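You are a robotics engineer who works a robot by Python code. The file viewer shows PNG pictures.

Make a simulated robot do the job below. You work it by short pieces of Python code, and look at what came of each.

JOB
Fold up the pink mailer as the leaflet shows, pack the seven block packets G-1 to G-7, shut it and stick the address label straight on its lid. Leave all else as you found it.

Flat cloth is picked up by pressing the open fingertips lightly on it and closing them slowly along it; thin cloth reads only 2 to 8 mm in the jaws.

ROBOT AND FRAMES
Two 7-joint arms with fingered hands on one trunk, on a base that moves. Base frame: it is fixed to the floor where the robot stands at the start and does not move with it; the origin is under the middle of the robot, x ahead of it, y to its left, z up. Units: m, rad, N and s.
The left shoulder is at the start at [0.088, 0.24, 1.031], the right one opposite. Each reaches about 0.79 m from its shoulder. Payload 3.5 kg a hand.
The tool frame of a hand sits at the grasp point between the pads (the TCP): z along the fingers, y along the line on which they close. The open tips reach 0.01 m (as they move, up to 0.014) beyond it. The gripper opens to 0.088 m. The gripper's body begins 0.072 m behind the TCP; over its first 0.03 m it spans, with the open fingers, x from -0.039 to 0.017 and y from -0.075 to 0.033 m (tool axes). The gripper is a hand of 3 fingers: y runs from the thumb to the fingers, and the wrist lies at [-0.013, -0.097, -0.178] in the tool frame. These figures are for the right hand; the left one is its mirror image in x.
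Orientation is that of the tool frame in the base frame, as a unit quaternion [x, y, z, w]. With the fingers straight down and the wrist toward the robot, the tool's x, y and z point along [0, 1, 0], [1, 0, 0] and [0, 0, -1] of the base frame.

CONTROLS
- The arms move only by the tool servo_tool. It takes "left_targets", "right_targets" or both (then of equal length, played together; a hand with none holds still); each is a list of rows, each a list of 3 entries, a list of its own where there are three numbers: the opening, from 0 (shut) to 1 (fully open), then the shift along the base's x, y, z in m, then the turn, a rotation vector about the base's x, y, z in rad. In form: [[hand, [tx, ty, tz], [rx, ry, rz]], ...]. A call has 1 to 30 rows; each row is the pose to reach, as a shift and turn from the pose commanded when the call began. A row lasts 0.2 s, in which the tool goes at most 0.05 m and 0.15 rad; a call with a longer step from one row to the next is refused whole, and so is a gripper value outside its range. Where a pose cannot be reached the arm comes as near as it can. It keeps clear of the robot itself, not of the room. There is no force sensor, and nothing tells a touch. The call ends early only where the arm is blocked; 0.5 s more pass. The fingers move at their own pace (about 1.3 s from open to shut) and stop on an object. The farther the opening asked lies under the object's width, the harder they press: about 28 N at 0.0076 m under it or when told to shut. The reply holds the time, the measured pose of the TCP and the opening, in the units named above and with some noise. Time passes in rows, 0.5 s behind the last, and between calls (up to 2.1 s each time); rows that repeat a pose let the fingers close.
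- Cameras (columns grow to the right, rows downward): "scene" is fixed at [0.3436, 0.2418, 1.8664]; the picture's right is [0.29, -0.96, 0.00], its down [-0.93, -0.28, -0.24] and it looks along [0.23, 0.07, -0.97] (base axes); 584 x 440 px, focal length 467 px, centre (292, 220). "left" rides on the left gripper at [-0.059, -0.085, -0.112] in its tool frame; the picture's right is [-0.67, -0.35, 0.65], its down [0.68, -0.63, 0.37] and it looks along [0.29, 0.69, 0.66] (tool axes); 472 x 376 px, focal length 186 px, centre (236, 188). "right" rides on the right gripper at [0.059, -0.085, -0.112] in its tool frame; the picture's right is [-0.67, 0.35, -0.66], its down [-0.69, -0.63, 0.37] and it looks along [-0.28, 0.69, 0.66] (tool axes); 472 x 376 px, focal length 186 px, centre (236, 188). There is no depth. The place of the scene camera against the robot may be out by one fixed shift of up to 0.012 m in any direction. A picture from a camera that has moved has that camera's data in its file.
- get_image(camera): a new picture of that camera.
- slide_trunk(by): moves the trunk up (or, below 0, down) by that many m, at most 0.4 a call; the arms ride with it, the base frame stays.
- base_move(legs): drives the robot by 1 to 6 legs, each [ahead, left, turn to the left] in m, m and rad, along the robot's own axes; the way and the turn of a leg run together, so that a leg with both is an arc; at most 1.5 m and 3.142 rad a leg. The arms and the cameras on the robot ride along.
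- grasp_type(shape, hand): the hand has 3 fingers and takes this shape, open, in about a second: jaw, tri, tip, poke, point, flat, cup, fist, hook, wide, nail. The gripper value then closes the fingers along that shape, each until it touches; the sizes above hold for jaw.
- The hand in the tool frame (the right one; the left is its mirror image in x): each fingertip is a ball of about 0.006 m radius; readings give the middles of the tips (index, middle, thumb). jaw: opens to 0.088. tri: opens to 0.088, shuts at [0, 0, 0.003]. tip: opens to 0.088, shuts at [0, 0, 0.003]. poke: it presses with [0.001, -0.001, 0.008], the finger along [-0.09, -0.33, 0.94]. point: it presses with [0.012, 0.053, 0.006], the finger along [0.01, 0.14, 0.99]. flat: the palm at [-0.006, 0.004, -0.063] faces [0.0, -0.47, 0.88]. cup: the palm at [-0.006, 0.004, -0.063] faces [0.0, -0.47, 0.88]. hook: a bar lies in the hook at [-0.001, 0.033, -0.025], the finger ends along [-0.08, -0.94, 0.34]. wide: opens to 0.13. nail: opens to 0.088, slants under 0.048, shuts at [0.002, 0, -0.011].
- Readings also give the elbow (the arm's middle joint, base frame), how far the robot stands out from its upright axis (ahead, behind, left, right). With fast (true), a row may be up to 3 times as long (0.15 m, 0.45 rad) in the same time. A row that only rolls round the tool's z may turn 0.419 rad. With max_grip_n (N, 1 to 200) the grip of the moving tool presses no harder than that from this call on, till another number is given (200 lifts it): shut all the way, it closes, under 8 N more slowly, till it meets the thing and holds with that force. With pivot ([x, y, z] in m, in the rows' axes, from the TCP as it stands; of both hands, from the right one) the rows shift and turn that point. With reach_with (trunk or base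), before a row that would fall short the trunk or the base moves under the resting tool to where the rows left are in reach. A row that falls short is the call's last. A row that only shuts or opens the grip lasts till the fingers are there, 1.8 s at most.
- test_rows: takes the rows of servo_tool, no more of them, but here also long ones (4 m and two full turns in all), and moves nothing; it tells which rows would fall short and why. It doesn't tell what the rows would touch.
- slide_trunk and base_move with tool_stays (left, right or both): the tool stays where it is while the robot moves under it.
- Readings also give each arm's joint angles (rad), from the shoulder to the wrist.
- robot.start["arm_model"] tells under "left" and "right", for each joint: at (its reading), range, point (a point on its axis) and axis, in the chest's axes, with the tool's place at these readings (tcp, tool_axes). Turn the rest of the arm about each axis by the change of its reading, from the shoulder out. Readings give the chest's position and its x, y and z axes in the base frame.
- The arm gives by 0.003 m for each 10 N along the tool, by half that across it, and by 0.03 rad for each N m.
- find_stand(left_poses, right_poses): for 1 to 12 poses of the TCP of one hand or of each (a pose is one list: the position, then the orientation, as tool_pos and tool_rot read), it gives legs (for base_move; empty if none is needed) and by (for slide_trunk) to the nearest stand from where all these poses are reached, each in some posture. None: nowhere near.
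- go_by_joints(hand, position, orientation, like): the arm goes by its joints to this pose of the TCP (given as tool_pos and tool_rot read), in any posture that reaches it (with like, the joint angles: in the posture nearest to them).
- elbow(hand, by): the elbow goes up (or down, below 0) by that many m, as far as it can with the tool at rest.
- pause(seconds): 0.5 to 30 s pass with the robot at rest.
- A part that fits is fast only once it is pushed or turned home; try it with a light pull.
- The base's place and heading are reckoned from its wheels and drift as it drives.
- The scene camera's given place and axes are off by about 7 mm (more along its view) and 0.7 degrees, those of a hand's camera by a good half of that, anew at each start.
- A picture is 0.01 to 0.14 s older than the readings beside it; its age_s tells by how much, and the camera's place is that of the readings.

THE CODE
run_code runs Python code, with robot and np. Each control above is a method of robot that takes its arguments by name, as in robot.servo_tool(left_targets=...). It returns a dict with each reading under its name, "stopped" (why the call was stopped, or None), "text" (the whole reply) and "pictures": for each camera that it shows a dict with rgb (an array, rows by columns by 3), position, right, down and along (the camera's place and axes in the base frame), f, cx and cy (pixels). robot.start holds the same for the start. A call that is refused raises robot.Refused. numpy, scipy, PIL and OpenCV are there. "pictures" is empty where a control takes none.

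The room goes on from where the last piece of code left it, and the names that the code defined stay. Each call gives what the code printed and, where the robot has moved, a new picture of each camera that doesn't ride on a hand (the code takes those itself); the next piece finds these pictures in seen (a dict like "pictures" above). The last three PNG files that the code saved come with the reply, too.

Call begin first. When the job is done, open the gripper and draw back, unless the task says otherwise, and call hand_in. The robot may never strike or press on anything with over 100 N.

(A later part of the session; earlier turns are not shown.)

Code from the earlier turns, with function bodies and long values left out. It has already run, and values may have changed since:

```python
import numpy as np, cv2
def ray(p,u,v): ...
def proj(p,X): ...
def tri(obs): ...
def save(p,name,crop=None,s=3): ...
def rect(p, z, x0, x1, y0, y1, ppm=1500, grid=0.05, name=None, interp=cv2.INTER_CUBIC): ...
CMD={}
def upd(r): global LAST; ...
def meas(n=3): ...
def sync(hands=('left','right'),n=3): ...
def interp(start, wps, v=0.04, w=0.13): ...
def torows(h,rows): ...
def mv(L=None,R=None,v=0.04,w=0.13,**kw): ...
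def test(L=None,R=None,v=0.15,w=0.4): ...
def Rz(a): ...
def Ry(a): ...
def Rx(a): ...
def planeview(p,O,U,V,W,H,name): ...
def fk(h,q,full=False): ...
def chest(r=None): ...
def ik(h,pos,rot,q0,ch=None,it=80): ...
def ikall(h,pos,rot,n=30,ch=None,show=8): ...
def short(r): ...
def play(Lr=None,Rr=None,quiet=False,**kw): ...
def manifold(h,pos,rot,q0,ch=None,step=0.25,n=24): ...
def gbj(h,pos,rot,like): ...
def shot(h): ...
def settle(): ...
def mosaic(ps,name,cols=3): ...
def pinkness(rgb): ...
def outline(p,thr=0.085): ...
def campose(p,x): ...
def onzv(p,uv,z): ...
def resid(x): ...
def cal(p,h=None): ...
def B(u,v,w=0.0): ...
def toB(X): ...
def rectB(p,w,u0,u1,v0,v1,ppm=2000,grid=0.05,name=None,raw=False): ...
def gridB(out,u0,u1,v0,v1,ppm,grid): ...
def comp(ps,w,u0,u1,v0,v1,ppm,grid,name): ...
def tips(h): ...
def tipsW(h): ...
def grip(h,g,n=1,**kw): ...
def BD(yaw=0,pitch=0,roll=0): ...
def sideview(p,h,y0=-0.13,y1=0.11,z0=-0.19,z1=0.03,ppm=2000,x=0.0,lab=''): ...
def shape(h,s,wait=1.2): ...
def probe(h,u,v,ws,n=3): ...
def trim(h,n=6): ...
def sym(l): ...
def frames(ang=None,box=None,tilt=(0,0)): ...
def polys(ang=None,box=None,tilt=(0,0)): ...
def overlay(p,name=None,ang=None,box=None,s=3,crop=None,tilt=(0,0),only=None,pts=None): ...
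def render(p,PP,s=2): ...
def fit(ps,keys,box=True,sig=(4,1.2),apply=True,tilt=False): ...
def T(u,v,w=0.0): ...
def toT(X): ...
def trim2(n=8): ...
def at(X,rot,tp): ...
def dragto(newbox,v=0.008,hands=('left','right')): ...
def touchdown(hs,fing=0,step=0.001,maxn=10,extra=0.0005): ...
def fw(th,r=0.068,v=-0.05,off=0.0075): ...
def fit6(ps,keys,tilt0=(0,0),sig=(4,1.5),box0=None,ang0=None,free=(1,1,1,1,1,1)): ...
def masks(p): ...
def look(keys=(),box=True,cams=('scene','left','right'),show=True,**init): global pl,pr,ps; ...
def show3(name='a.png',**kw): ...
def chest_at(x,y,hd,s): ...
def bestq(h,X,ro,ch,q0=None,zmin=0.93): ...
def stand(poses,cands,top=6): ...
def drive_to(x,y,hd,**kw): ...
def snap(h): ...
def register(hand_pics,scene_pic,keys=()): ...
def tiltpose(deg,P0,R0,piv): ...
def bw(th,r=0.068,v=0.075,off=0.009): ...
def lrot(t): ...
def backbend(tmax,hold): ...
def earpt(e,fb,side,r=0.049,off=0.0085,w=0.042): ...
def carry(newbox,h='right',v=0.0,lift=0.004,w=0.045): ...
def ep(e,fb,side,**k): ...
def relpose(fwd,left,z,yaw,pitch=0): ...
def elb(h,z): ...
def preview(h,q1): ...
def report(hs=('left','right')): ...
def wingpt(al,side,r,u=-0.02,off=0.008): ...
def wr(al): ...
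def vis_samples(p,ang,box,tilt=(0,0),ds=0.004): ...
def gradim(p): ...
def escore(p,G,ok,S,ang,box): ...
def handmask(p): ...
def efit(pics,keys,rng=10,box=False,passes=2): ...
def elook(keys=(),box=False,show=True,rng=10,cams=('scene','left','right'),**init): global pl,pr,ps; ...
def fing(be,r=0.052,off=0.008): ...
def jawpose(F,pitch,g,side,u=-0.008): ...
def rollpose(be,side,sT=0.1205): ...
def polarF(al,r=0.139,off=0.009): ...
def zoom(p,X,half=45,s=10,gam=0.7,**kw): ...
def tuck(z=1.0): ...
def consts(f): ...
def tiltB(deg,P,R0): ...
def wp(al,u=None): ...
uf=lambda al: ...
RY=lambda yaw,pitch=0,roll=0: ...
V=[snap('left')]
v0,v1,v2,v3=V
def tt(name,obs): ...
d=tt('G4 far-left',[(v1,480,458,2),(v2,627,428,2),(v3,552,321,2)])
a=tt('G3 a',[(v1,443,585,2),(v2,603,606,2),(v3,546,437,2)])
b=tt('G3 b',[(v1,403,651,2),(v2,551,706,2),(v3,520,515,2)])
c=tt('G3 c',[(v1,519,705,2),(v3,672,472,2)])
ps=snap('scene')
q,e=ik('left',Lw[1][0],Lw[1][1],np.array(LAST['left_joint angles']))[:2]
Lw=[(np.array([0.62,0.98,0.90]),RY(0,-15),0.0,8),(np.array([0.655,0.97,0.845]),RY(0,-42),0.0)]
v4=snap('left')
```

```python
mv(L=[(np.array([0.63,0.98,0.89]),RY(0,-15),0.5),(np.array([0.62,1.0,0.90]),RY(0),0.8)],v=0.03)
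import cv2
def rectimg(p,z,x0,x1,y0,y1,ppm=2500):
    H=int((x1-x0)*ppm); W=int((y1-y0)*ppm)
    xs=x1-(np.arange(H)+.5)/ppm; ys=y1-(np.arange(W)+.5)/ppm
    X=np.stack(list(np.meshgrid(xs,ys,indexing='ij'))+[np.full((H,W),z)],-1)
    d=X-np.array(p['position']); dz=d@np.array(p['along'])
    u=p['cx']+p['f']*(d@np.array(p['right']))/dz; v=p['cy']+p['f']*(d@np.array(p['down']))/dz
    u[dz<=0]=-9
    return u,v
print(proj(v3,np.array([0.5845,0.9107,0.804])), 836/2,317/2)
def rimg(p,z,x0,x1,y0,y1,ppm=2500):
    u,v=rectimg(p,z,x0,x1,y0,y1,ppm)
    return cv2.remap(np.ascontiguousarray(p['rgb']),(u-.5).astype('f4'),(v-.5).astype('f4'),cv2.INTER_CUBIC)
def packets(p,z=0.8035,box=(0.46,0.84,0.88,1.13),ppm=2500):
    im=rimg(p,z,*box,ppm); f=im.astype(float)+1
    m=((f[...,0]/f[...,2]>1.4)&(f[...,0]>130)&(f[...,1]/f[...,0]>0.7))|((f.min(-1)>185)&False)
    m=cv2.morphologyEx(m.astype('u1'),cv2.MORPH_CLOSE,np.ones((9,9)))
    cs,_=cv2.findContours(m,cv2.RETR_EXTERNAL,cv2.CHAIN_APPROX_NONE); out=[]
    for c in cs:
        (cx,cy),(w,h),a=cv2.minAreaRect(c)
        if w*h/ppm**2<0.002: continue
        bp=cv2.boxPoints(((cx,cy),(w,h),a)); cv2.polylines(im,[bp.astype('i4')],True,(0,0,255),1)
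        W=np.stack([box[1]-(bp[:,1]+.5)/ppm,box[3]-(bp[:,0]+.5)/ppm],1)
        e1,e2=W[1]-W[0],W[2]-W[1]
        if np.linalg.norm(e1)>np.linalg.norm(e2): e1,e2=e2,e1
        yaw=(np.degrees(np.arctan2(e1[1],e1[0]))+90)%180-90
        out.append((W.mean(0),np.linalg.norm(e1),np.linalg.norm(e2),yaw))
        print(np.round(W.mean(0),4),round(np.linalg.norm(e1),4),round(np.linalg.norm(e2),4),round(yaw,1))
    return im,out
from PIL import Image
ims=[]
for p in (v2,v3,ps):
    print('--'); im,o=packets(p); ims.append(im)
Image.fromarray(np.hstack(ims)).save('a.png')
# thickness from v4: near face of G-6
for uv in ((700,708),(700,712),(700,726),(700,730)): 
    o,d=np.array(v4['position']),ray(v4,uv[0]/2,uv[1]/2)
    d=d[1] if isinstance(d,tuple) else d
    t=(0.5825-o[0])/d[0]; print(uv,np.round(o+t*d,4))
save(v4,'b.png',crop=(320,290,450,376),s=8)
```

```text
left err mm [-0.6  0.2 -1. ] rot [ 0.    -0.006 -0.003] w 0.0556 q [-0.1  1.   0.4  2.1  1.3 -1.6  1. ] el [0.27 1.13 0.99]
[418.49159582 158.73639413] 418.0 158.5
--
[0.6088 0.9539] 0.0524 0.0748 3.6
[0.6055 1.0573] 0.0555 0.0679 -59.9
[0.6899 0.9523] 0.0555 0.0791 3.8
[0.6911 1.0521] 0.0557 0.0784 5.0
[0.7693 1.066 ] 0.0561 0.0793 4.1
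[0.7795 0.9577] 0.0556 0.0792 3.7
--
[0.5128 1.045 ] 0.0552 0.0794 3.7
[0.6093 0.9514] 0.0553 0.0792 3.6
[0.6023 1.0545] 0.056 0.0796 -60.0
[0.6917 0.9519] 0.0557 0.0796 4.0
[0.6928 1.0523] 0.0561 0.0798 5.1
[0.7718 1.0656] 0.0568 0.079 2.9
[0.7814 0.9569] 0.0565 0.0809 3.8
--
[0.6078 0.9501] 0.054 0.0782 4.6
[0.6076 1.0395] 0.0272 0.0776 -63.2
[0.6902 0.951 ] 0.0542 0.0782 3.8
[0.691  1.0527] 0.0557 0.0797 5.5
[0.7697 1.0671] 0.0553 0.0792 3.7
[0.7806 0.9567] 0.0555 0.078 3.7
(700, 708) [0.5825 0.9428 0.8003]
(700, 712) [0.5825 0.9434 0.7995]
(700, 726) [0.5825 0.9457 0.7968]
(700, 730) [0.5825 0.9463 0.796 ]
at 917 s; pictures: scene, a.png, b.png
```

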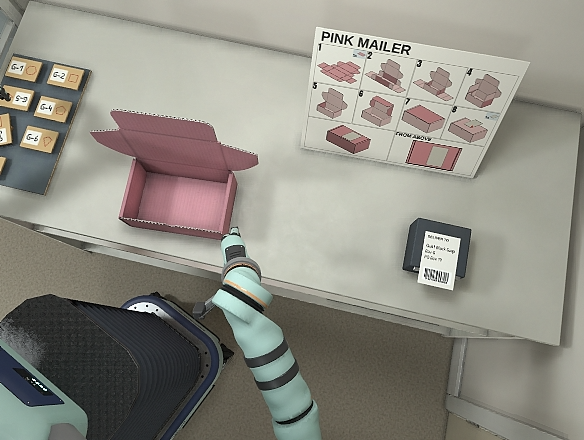

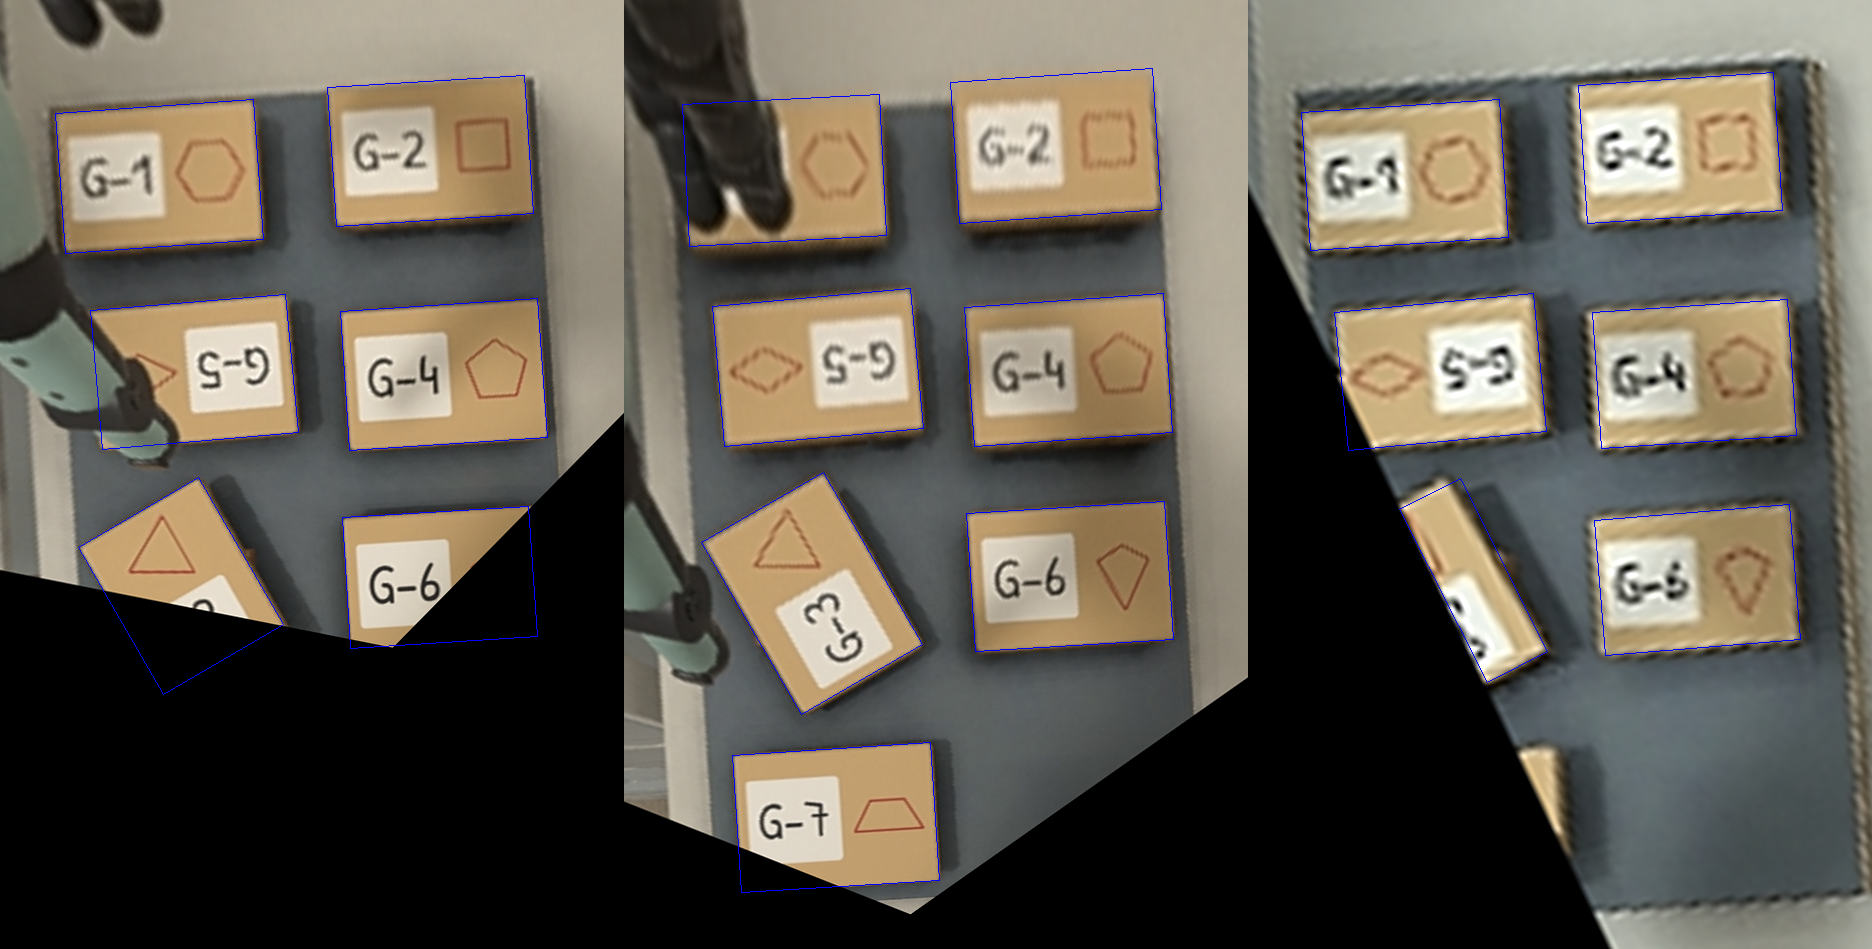

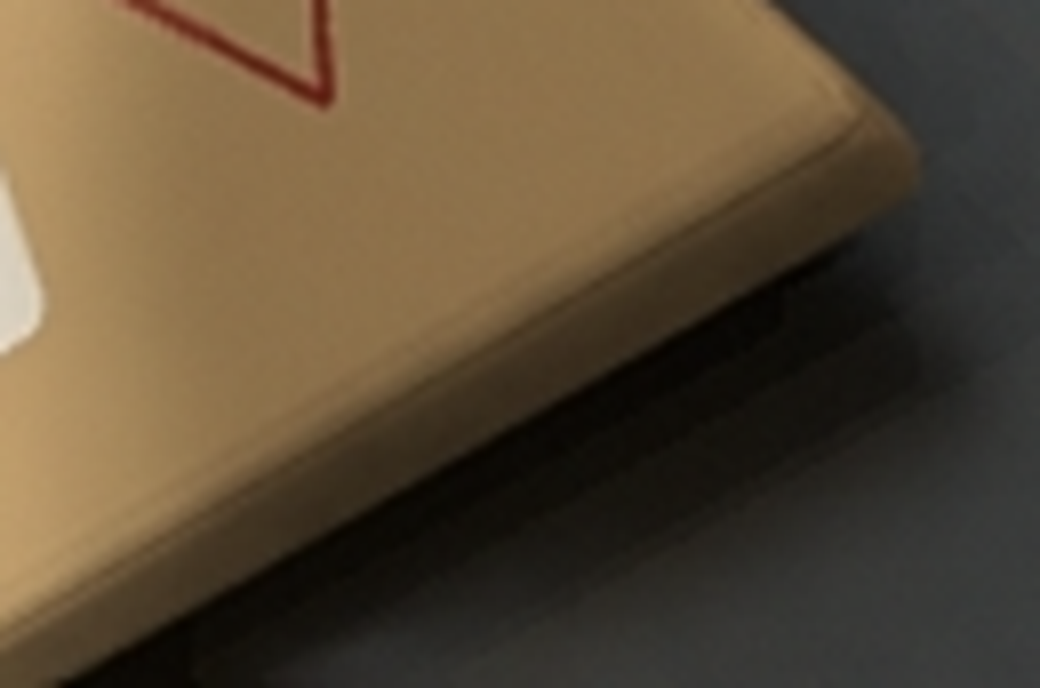

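```python
PK={1:(0.7697,1.0663,3.8),2:(0.780,0.957,3.7),3:(0.6015,1.0545,-60),4:(0.6905,0.9518,3.8),5:(0.6913,1.0523,5.2),6:(0.6085,0.951,3.7),7:(0.5125,1.045,3.7)}
mv(R=[(B(-0.09,-0.26,0.15),BD(35),0.5)],quiet=True)
def pick(k,zg=0.8025,off=(0.001,0.0)):
    x,y,yw=PK[k]; ro=RY(yw); P=np.array([x,y,zg])-ro.apply([off[0],off[1],0])
    mv(L=[(P+[0,0,0.07],ro,0.78),(P+[0,0,0.022],ro,0.78)],v=0.035,quiet=True)
    trim('left')
    mv(L=[(P,ro,0.78)],v=0.008)
    grip('left',0.0,n=3,max_grip_n=8)
    print('width',LAST['left_grip_width'],np.round(tipsW('left'),4).tolist())
    return P,ro
P,ro=pick(1)
settle(); p1=snap('left')
mv(L=[(P+[0,0,0.015],ro,0.0),],v=0.006,quiet=True)
mv(L=[(P+[0,0,0.07],ro,0.0),],v=0.02)
settle(); p2=snap('left')
mosaic([p1,p2],'a.png',cols=2)
save(p2,'b.png',crop=(170,120,370,376),s=4)
```

```text
left trim mm [-0.2  0.8 -0.4] [ 0.0028  0.0001 -0.0026]
left err mm [ 0.4 -0.9  0.3] rot [ 0.003  0.    -0.003] w 0.0712 q [ 0.4  0.9  0.1  1.2  1.1 -1.2  0.5] el [0.38 1.07 0.99]
width 0.0526 [[0.8008, 1.0615, 0.7989], [0.7995, 1.0756, 0.7999], [0.7353, 1.0625, 0.8001]]
left err mm [ 1.8  0.2 -1.5] rot [-0.003 -0.003 -0.004] w 0.0502 q [ 0.4  1.   0.2  1.3  1.2 -1.4  0.6] el [0.39 1.08 1.01]
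at 929 s; pictures: scene, a.png, b.png
```

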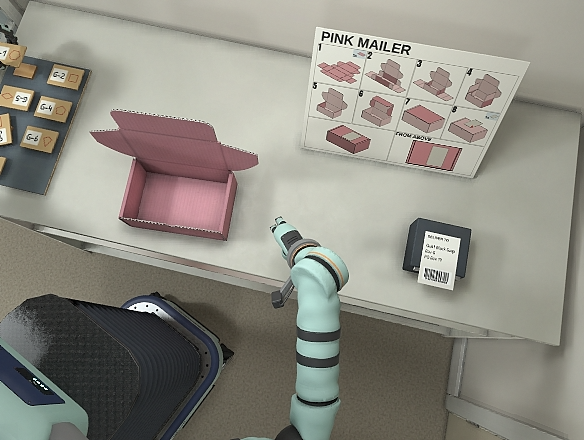

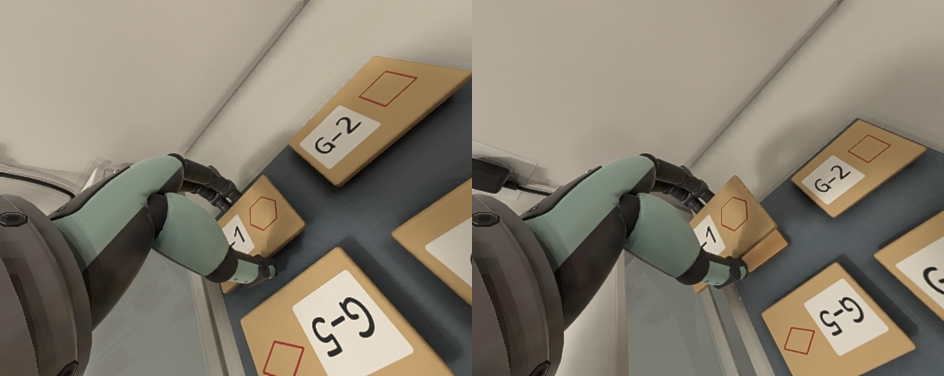

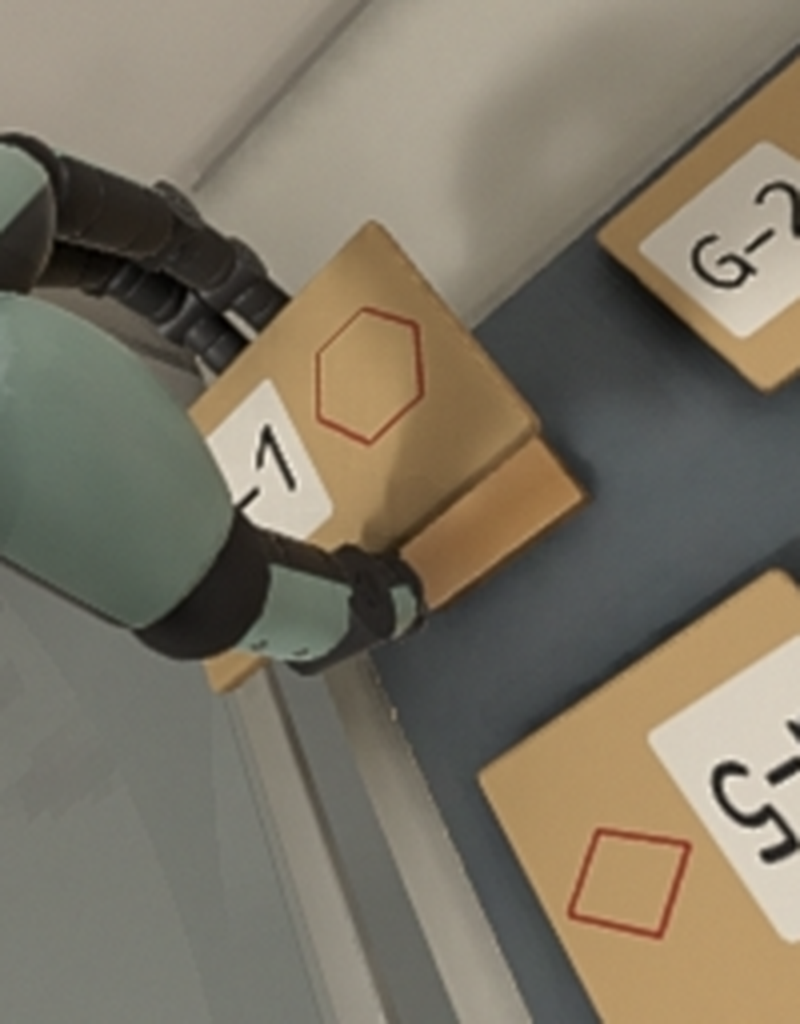

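```python
def place(v,layer,u=0.006,th=0.007,yaw=0):
    ro=BD(yaw); wz=max(0.0095,layer*th+0.0035+0.003+0.001)
    P0_=CMD['left'][0].copy(); P0_[2]=0.91
    mv(L=[(P0_,CMD['left'][1],0.0),(B(-0.01,0.26,0.128),BD(-10),0.0),(B(-0.008,v,0.125),ro,0.0),(B(u,v,0.085),ro,0.0),(B(u,v,wz+0.02),ro,0.0)],v=0.03,quiet=True)
    trim('left')
    print('width',LAST['left_grip_width'])
    mv(L=[(B(u,v,wz),ro,0.0)],v=0.006)
    return B(u,v,wz),ro
def letgo(P,ro,g=0.72):
    grip('left',g,n=2)
    mv(L=[(P+[0,0,0.02],ro,g)],v=0.01,quiet=True)
    t=toB(P)
    mv(L=[(B(t[0]-0.004,t[1],0.085),ro,g),(B(-0.012,t[1],0.125),ro,g)],v=0.03,quiet=True)
test(L=[(B(-0.01,0.26,0.128),BD(-10),0.0),(B(-0.008,-0.045,0.125),BD(0),0.0),(B(0.006,-0.045,0.01),BD(0),0.0)])
P,ro=place(-0.045,0)
settle(); p1=snap('left'); p2=snap('right')
mosaic([p1,p2],'a.png',cols=2)
```

```text
7 rows: left hand would fall short: row 3, 4 (row 3: joint 4 at its end (1 is at the shoulder); short by 0.036 m and 0.0 rad; another posture of the arm reaches the last pose; with reach_with the robot looks for a place from which the rows are in reach)
left fingertips at the last pose, as now bent (base frame): [[0.6, 0.523, 0.79], [0.599, 0.537, 0.79], [0.536, 0.518, 0.791]]
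STOPPED: None ['left hand out of reach, approached as far as the arm can: row 13 (row 13: joint 4 at its end (1 is at the shoulder); short by 0.008 m and 0.0 rad)'] (rows from 0 of 29)
left err mm [-0.  0.  0.] rot [-0.  0.  0.] w 0.0511 q [ 0.1  0.9  0.   2.5  1.3 -2.2  1.7] el [0.32 1.09 0.96]
Traceback (most recent call last):
  File "code110", line 16, in <module>
    P,ro=place(-0.045,0)
         ~~~~~^^^^^^^^^^
  File "code110", line 5, in place
    mv(L=[(P0_,CMD['left'][1],0.0),(B(-0.01,0.26,0.128),BD(-10),0.0),(B(-0.008,v,0.125),ro,0.0),(B(u,v,0.085),ro,0.0),(B(u,v,wz+0.02),ro,0.0)],v=0.03,quiet=True)
    ~~^^^^^^^^^^^^^^^^^^^^^^^^^^^^^^^^^^^^^^^^^^^^^^^^^^^^^^^^^^^^^^^^^^^^^^^^^^^^^^^^^^^^^^^^^^^^^^^^^^^^^^^^^^^^^^^^^^^^^^^^^^^^^^^^^^^^^^^^^^^^^^^^^^^^^^^^^^^
  File "code6", line 64, in mv
    return play(interp(CMD['left'],L,v,w) if L else None, interp(CMD['right'],R,v,w) if R else None,**kw)
  File "code10", line 52, in play
    raise RuntimeError('move fell short')
RuntimeError: move fell short
at 934 s; pictures: scene
```

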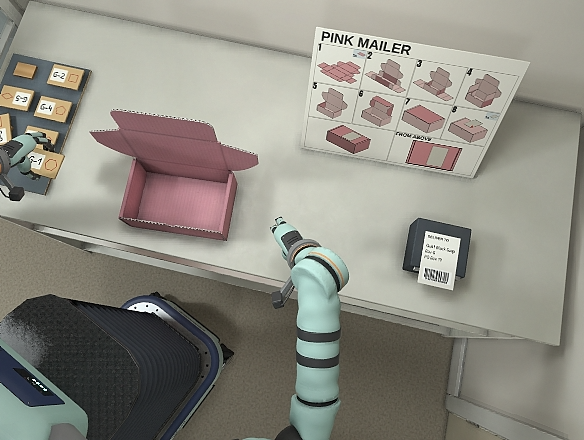

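```python
print(CMD['left'][0],CMD['left'][2],LAST['left_grip_width'])
r=robot.slide_trunk(by=0.07,tool_stays='both'); upd(r); print(r['stopped'],LAST['chest position'],LAST['left_grip_width'])
gl,gr=CMD['left'][2],CMD['right'][2]
sync(); print(CMD['left'][2],CMD['right'][2], type(CMD['left']))
report()
test(L=[(B(-0.005,0.26,0.122),BD(-25),0.0),(B(-0.008,0.15,0.122),BD(-15),0.0),(B(-0.008,-0.045,0.122),BD(0),0.0),(B(0.006,-0.045,0.01),BD(0),0.0)])
test(L=[(np.array([0.78,0.957,0.87]),RY(3),0.0),(np.array([0.78,0.957,0.80]),RY(3),0.0)])
test(L=[(np.array([0.5125,1.045,0.87]),RY(3),0.0),(np.array([0.5125,1.045,0.80]),RY(3),0.0)])
```

```text
[0.53723333 0.8476     0.91      ] 0.0 0.0511
None [0.0711, 0.6763, 1.2232] 0.0511
0.0 0.5 <class 'list'>
left err mm [-0.   0.   0.1] rot [-0.  0.  0.] w 0.0511 q [ 0.   0.8 -0.2  2.3  0.9 -1.9  1.5] el [0.28 1.08 1.  ]
right err mm [-0.   0.   0.1] rot [-0. -0.  0.] w 0.044 q [ 0.7  0.8 -0.5  1.5  1.8 -1.4 -0.2] el [0.16 0.2  1.08]
5 rows: every row is in reach
left fingertips at the last pose, as now bent (base frame): [[0.601, 0.523, 0.79], [0.599, 0.537, 0.79], [0.536, 0.519, 0.79]]
3 rows: every row is in reach
left fingertips at the last pose, as now bent (base frame): [[0.811, 0.954, 0.797], [0.81, 0.968, 0.797], [0.746, 0.956, 0.796]]
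3 rows: every row is in reach
left fingertips at the last pose, as now bent (base frame): [[0.543, 1.042, 0.797], [0.543, 1.056, 0.797], [0.478, 1.044, 0.796]]
at 938 s; pictures: scene
```

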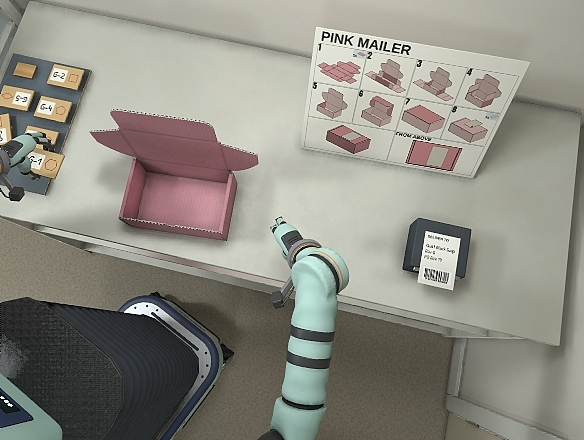

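```python
def place(v,layer,u=0.006,th=0.007,yaw=0):
    ro=BD(yaw); wz=max(0.0095,layer*th+0.0035+0.003+0.001)
    P0_=CMD['left'][0].copy(); P0_[2]=0.905
    mv(L=[(P0_,CMD['left'][1],0.0),(B(-0.005,0.26,0.122),BD(-20),0.0),(B(-0.008,0.15,0.122),BD(-12),0.0),(B(-0.006,v,0.12),ro,0.0),(B(u,v,0.085),ro,0.0),(B(u,v,wz+0.02),ro,0.0)],v=0.03,quiet=True)
    trim('left')
    print('width',LAST['left_grip_width'])
    mv(L=[(B(u,v,wz),ro,0.0)],v=0.006)
    return B(u,v,wz),ro
P,ro=place(-0.045,0)
settle(); p1=snap('left'); p2=snap('right')
mosaic([p1,p2],'a.png',cols=2)
```

```text
left trim mm [-0.4 -0.2 -0.1] [-0.0011 -0.0043 -0.0003]
width 0.0502
left err mm [1.1 1.  0.3] rot [ 0.    -0.006 -0.   ] w 0.0502 q [ 0.7  0.1 -0.8  1.2  0.4 -1.8  2. ] el [0.37 0.79 0.99]
at 947 s; pictures: scene, a.png
```

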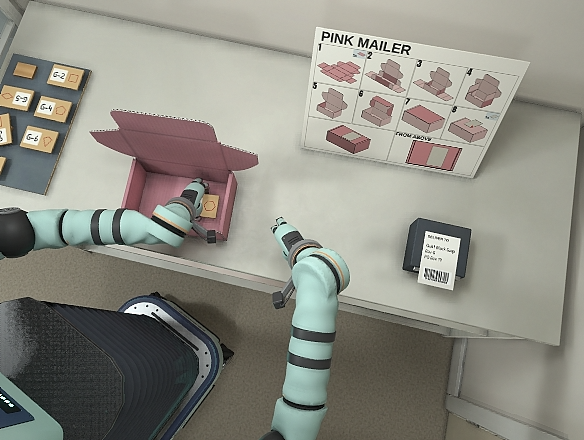

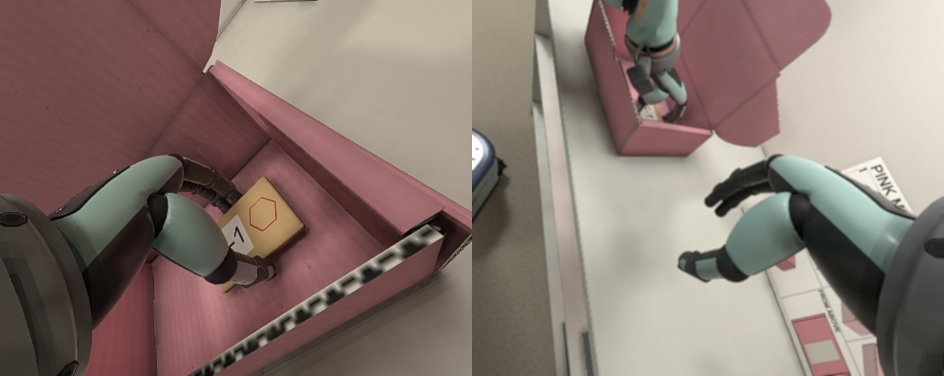

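```python
def back():
    mv(L=[(B(-0.008,0.15,0.125),BD(-12),0.78),(B(-0.005,0.26,0.122),BD(-20),0.78),(np.array([0.58,0.93,0.90]),RY(0),0.78)],v=0.04,quiet=True)
def liftp(P,ro):
    mv(L=[(P+[0,0,0.015],ro,0.0),],v=0.007,quiet=True)
    mv(L=[(P+[0,0,0.07],ro,0.0),],v=0.025,quiet=True)
    print('held',LAST['left_grip_width'])
    assert 0.046<LAST['left_grip_width']<0.057
save(p1,'b.png',s=3)
letgo(P,ro)
settle(); p1=snap('left')
back()
P,ro=pick(2); liftp(P,ro)
settle(); p2=snap('left')
mosaic([p1,p2],'a.png',cols=2); report(('left',))
```

```text
left trim mm [1.1 0.4 0.5] [-0.0015  0.0042 -0.0052]
left err mm [-0.1  0.1 -1.4] rot [ 0.    -0.003  0.003] w 0.0679 q [ 0.5  0.8 -0.3  1.   0.8 -1.   0.7] el [0.4  1.02 1.04]
width 0.0512 [[0.8119, 0.9535, 0.7982], [0.8116, 0.967, 0.7981], [0.7478, 0.9543, 0.798]]
held 0.0529
left err mm [-0.7  0.6 -0.2] rot [ 0.    -0.003  0.003] w 0.0529 q [ 0.5  0.9 -0.2  1.2  0.9 -1.2  0.8] el [0.4  1.04 1.06]
at 966 s; pictures: scene, b.png, a.png
```

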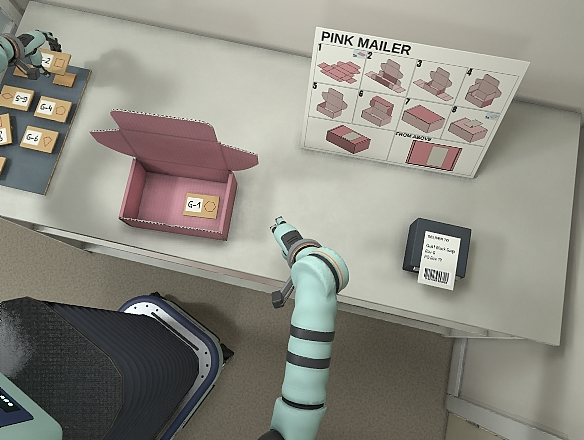

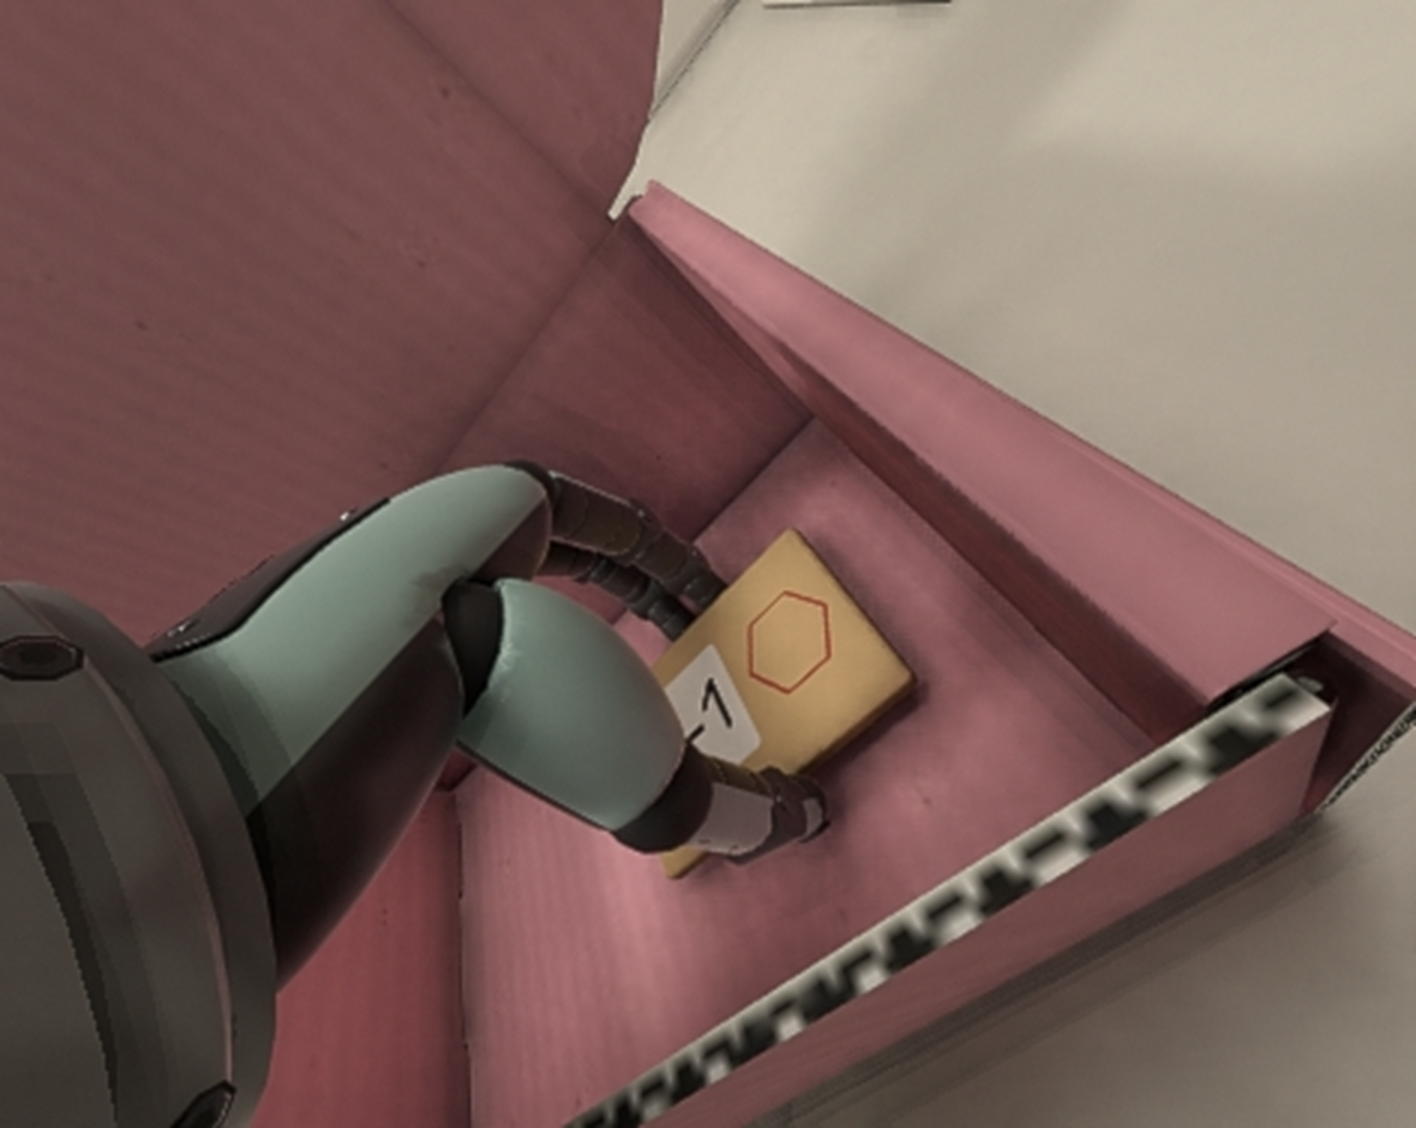

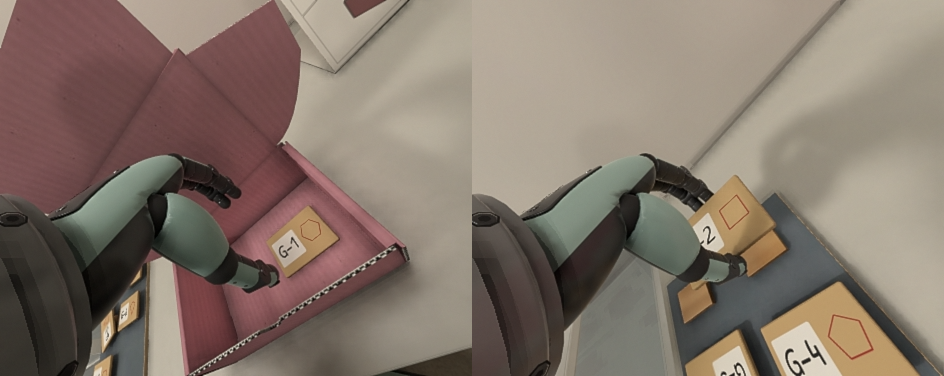

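```python
P,ro=place(-0.045,1)
settle(); p1=snap('left')
letgo(P,ro)
settle(); p2=snap('left')
back()
x,y,yw=PK[3]; ro=RY(yw)
q=ik('left',np.array([x,y,0.83]),ro,np.array(LAST['left_joint angles']))[0]; print(np.round(q,2))
test(L=[(np.array([x,y,0.87]),ro,0.78),(np.array([x,y,0.80]),ro,0.78)])
mv(L=[(np.array([x,y,0.87]),ro,0.78),(np.array([x,y,0.835]),ro,0.78)],v=0.03)
trim('left'); settle(); p3=snap('left')
mosaic([p1,p2,p3],'a.png',cols=3)
im,o=packets(p3,box=(0.53,0.68,0.98,1.13),ppm=5000); Image.fromarray(im).save('b.png')
```

```text
left trim mm [ 0.3 -1.5 -0.8] [ 0.0015 -0.0013  0.0056]
width 0.0516
left err mm [-0.6  0.8 -0.3] rot [ 0.003 -0.003 -0.003] w 0.0513 q [ 0.7  0.1 -0.8  1.2  0.5 -1.8  2. ] el [0.37 0.79 0.99]
[-0.02  1.21 -0.17  1.29  2.23 -1.07 -0.96]
4 rows: every row is in reach
left fingertips at the last pose, as now bent (base frame): [[0.617, 1.019, 0.796], [0.629, 1.026, 0.797], [0.581, 1.092, 0.798]]
left err mm [-1.3  2.  -1.4] rot [-0.002  0.001 -0.002] w 0.0685 q [-0.1  1.1  0.   1.3  2.1 -1.2 -0.9] el [0.28 1.14 1.09]
left trim mm [-1.1  2.  -1.3] [-0.0044  0.0009  0.0003]
[0.5839 1.0438] 0.0378 0.0553 30.9
at 990 s; pictures: scene, a.png, b.png
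```

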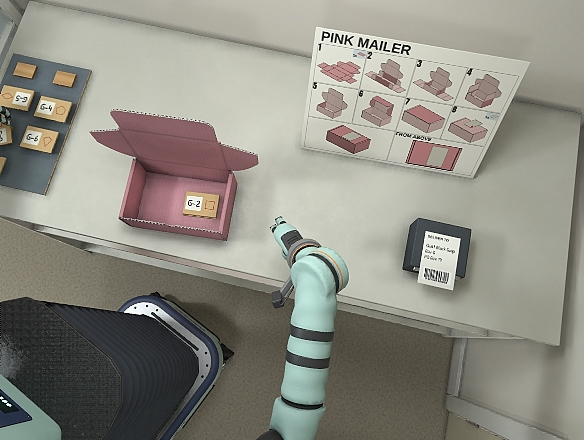

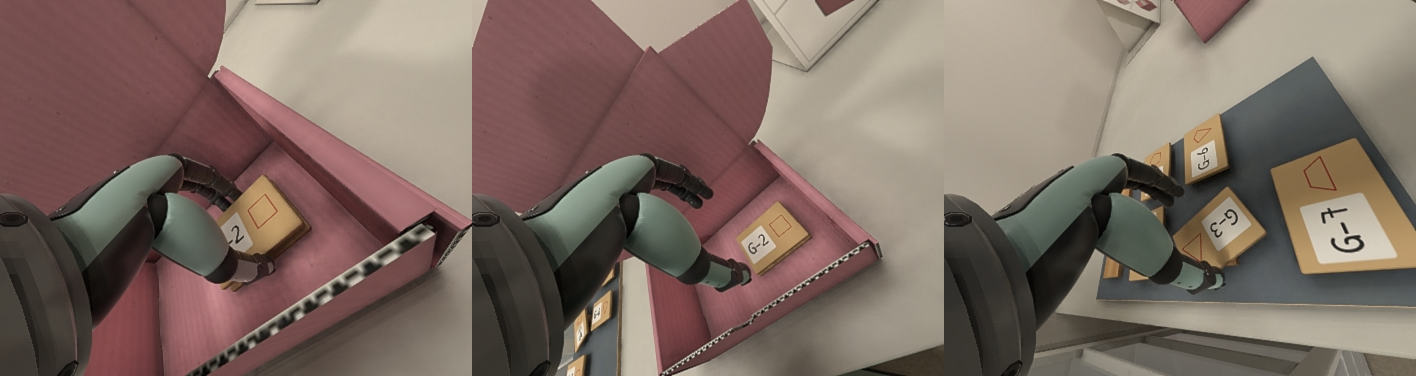

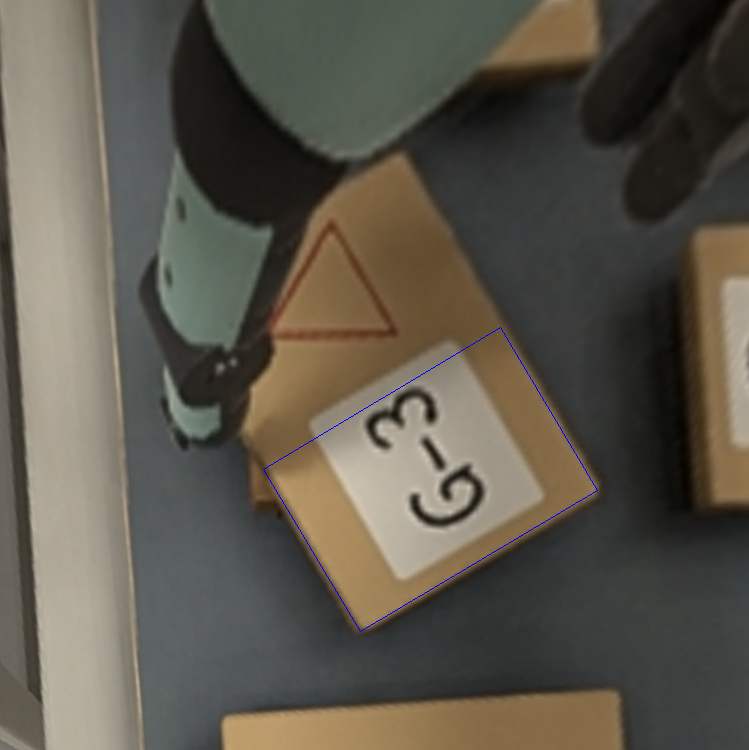

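```python
PK[3]=(0.6005,1.0540,-59.5)
x,y,yw=PK[3]; ro=RY(yw); P=np.array([x,y,0.803])+ro.apply([0.013,0,0])
mv(L=[(P+[0,0,0.02],ro,0.78)],v=0.015,quiet=True); trim('left')
mv(L=[(P,ro,0.78)],v=0.007)
grip('left',0.0,n=3,max_grip_n=8)
print('width',LAST['left_grip_width'],np.round(tipsW('left'),4).tolist())
settle(); p1=snap('left')
liftp(P,ro)
settle(); p2=snap('left')
mosaic([p1,p2],'a.png',cols=2)
```

```text
left trim mm [ 1.  -0.4  0.8] [ 0.0016 -0.0058 -0.0021]
left err mm [-0.8  0.3  0.1] rot [-0.005  0.003 -0.002] w 0.0685 q [ 0.   1.  -0.   1.2  2.1 -1.2 -1. ] el [0.29 1.13 1.07]
width 0.0519 [[0.6227, 1.0303, 0.8009], [0.634, 1.0377, 0.8003], [0.5947, 1.0887, 0.7996]]
held 0.0506
at 1000 s; pictures: scene, a.png
```

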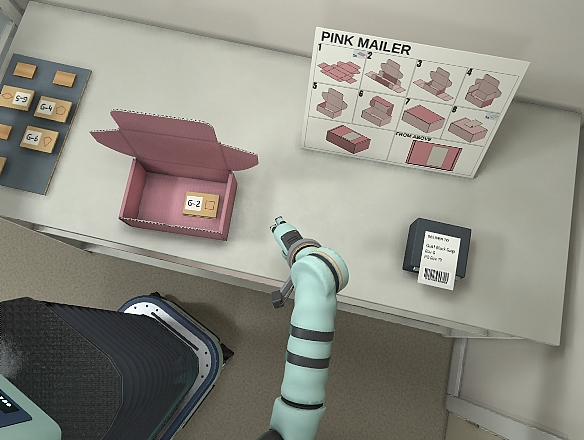

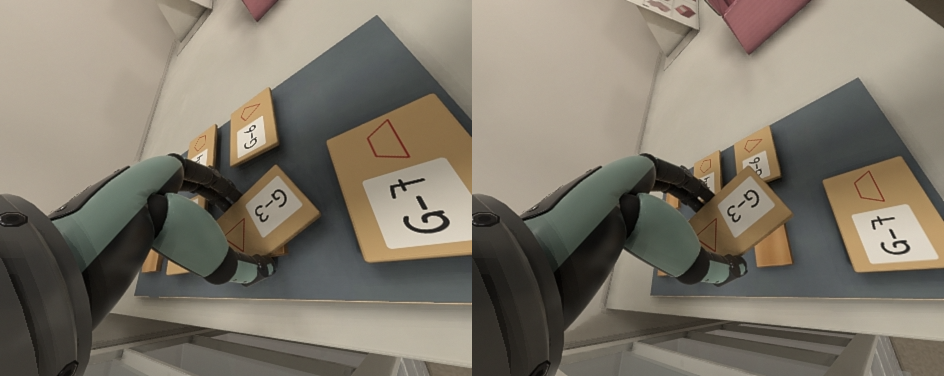

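```python
P,ro=place(-0.031,2)
settle(); p1=snap('left')
letgo(P,ro)
settle(); p2=snap('left')
back()
P,ro=pick(4); liftp(P,ro)
P,ro=place(-0.045,3)
settle(); p3=snap('left')
letgo(P,ro)
settle(); p4=snap('left')
mosaic([p1,p2,p3,p4],'a.png',cols=2)
```

```text
left trim mm [ 1.1 -2.   0.8] [-0.003   0.0026 -0.0016]
width 0.0495
left err mm [-1.7  0.8 -0.3] rot [-0.003  0.003 -0.002] w 0.0509 q [ 0.7  0.1 -0.9  1.3  0.5 -1.9  2.1] el [0.38 0.81 1.  ]
left trim mm [-0.7  2.9 -1.2] [-0.0015  0.0014  0.003 ]
left err mm [-0.5 -1.1  0.8] rot [-0.001  0.001  0.003] w 0.0687 q [ 0.2  0.9 -0.3  1.5  0.8 -1.1  1.1] el [0.33 1.08 1.04]
width 0.0523 [[0.7215, 0.9476, 0.7995], [0.7201, 0.9615, 0.7994], [0.6576, 0.9475, 0.7998]]
held 0.0517
left trim mm [ 0.2 -1.9  2.2] [ 0.0054  0.0032 -0.0016]
width 0.0527
left err mm [ 0.3  1.4 -1.3] rot [-0.002  0.001 -0.002] w 0.0527 q [ 0.8  0.1 -0.9  1.3  0.5 -1.9  2.1] el [0.38 0.8  1.  ]
at 1043 s; pictures: scene, a.png
```

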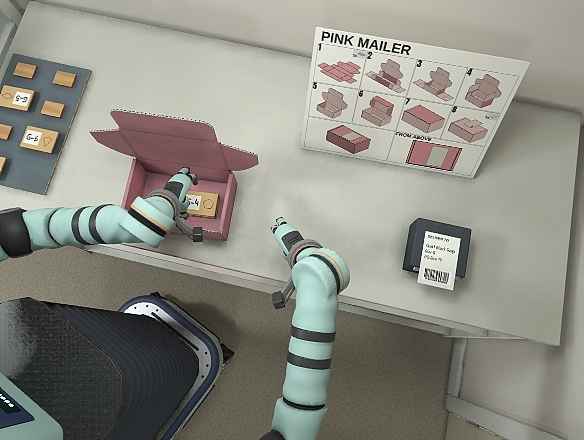

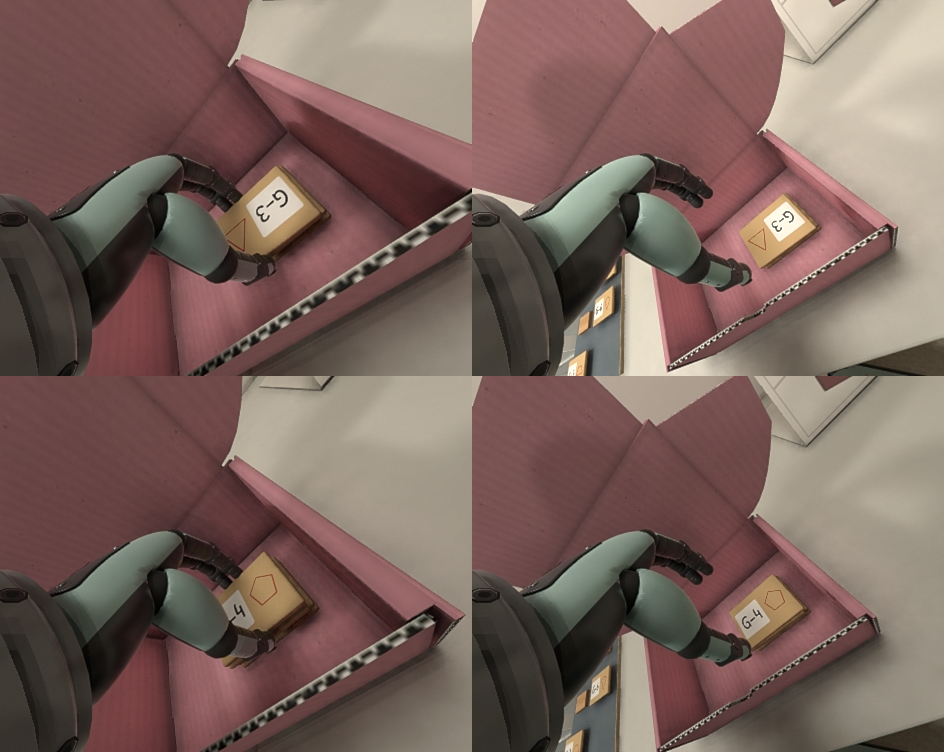

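```python
back()
P,ro=pick(5); liftp(P,ro)
P,ro=place(0.044,0)
settle(); p1=snap('left')
letgo(P,ro)
settle(); p2=snap('left')
back()
P,ro=pick(6); liftp(P,ro)
settle(); p3=snap('left')
mosaic([p1,p2,p3],'a.png',cols=3)
```

```text
left trim mm [-0.7  0.8 -1. ] [-0.004  -0.0044  0.0027]
left err mm [ 0.1  0.7 -0.1] rot [-0.004 -0.004  0.003] w 0.0697 q [ 0.1  1.  -0.2  1.3  1.  -0.9  0.8] el [0.32 1.11 1.06]
width 0.0534 [[0.7222, 1.0501, 0.798], [0.7213, 1.064, 0.7993], [0.657, 1.0492, 0.7996]]
held 0.0531
left trim mm [-1.  -0.8 -0.5] [-0.0015  0.0013 -0.0044]
width 0.0519
left err mm [ 1.8 -1.5  0.6] rot [-0.002  0.001 -0.004] w 0.0522 q [ 0.6  0.3 -0.9  1.6  0.6 -1.9  2.1] el [0.37 0.88 0.98]
left trim mm [ 0.5  1.4 -0.6] [ 0.0001 -0.0028  0.0048]
left err mm [ 0.9 -2.1  0.4] rot [ 0.    -0.003  0.005] w 0.07 q [-0.   1.  -0.3  1.8  0.7 -1.1  1.3] el [0.28 1.12 1.05]
width 0.0529 [[0.6409, 0.9457, 0.799], [0.6398, 0.9594, 0.7991], [0.5754, 0.946, 0.8007]]
held 0.0499
at 1083 s; pictures: scene, a.png
```

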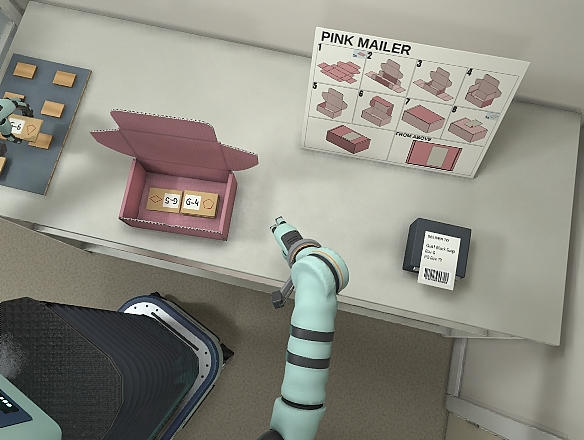

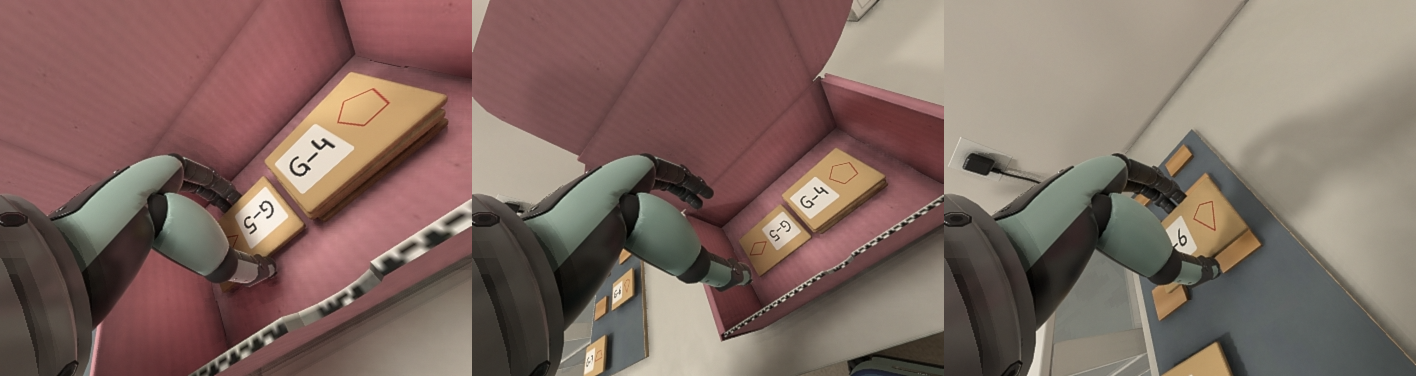

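```python
P,ro=place(0.044,1)
letgo(P,ro)
settle(); p1=snap('left')
back()
P,ro=pick(7); liftp(P,ro)
settle(); p2=snap('left')
P,ro=place(0.044,2)
letgo(P,ro)
settle(); p3=snap('left')
mosaic([p1,p2,p3],'a.png',cols=3)
save(p3,'b.png',s=3)
```

```text
left trim mm [ 1.3 -1.4  0.2] [ 0.0028  0.0002 -0.0044]
width 0.0515
left err mm [-0.8  1.   1.3] rot [ 0.002 -0.001  0.004] w 0.0515 q [ 0.6  0.3 -0.9  1.6  0.6 -1.9  2.1] el [0.38 0.89 0.98]
left trim mm [-0.3  2.5  0.4] [-0.0016  0.0042  0.0048]
left err mm [-0.1 -1.7  1.7] rot [ 0.004 -0.004 -0.005] w 0.0691 q [-0.5  1.1 -0.   2.   0.6 -0.8  1.2] el [0.18 1.17 1.11]
width 0.0506 [[0.5434, 1.0395, 0.8016], [0.543, 1.0534, 0.8009], [0.4798, 1.0409, 0.8004]]
held 0.0506
left trim mm [-0.6 -2.9 -0.8] [ 0.0015 -0.0013 -0.0044]
width 0.0512
left err mm [0.2 1.2 0.9] rot [ 0.002 -0.001 -0.004] w 0.0512 q [ 0.6  0.3 -0.9  1.6  0.6 -2.   2.1] el [0.38 0.89 0.98]
at 1123 s; pictures: scene, a.png, b.png
```

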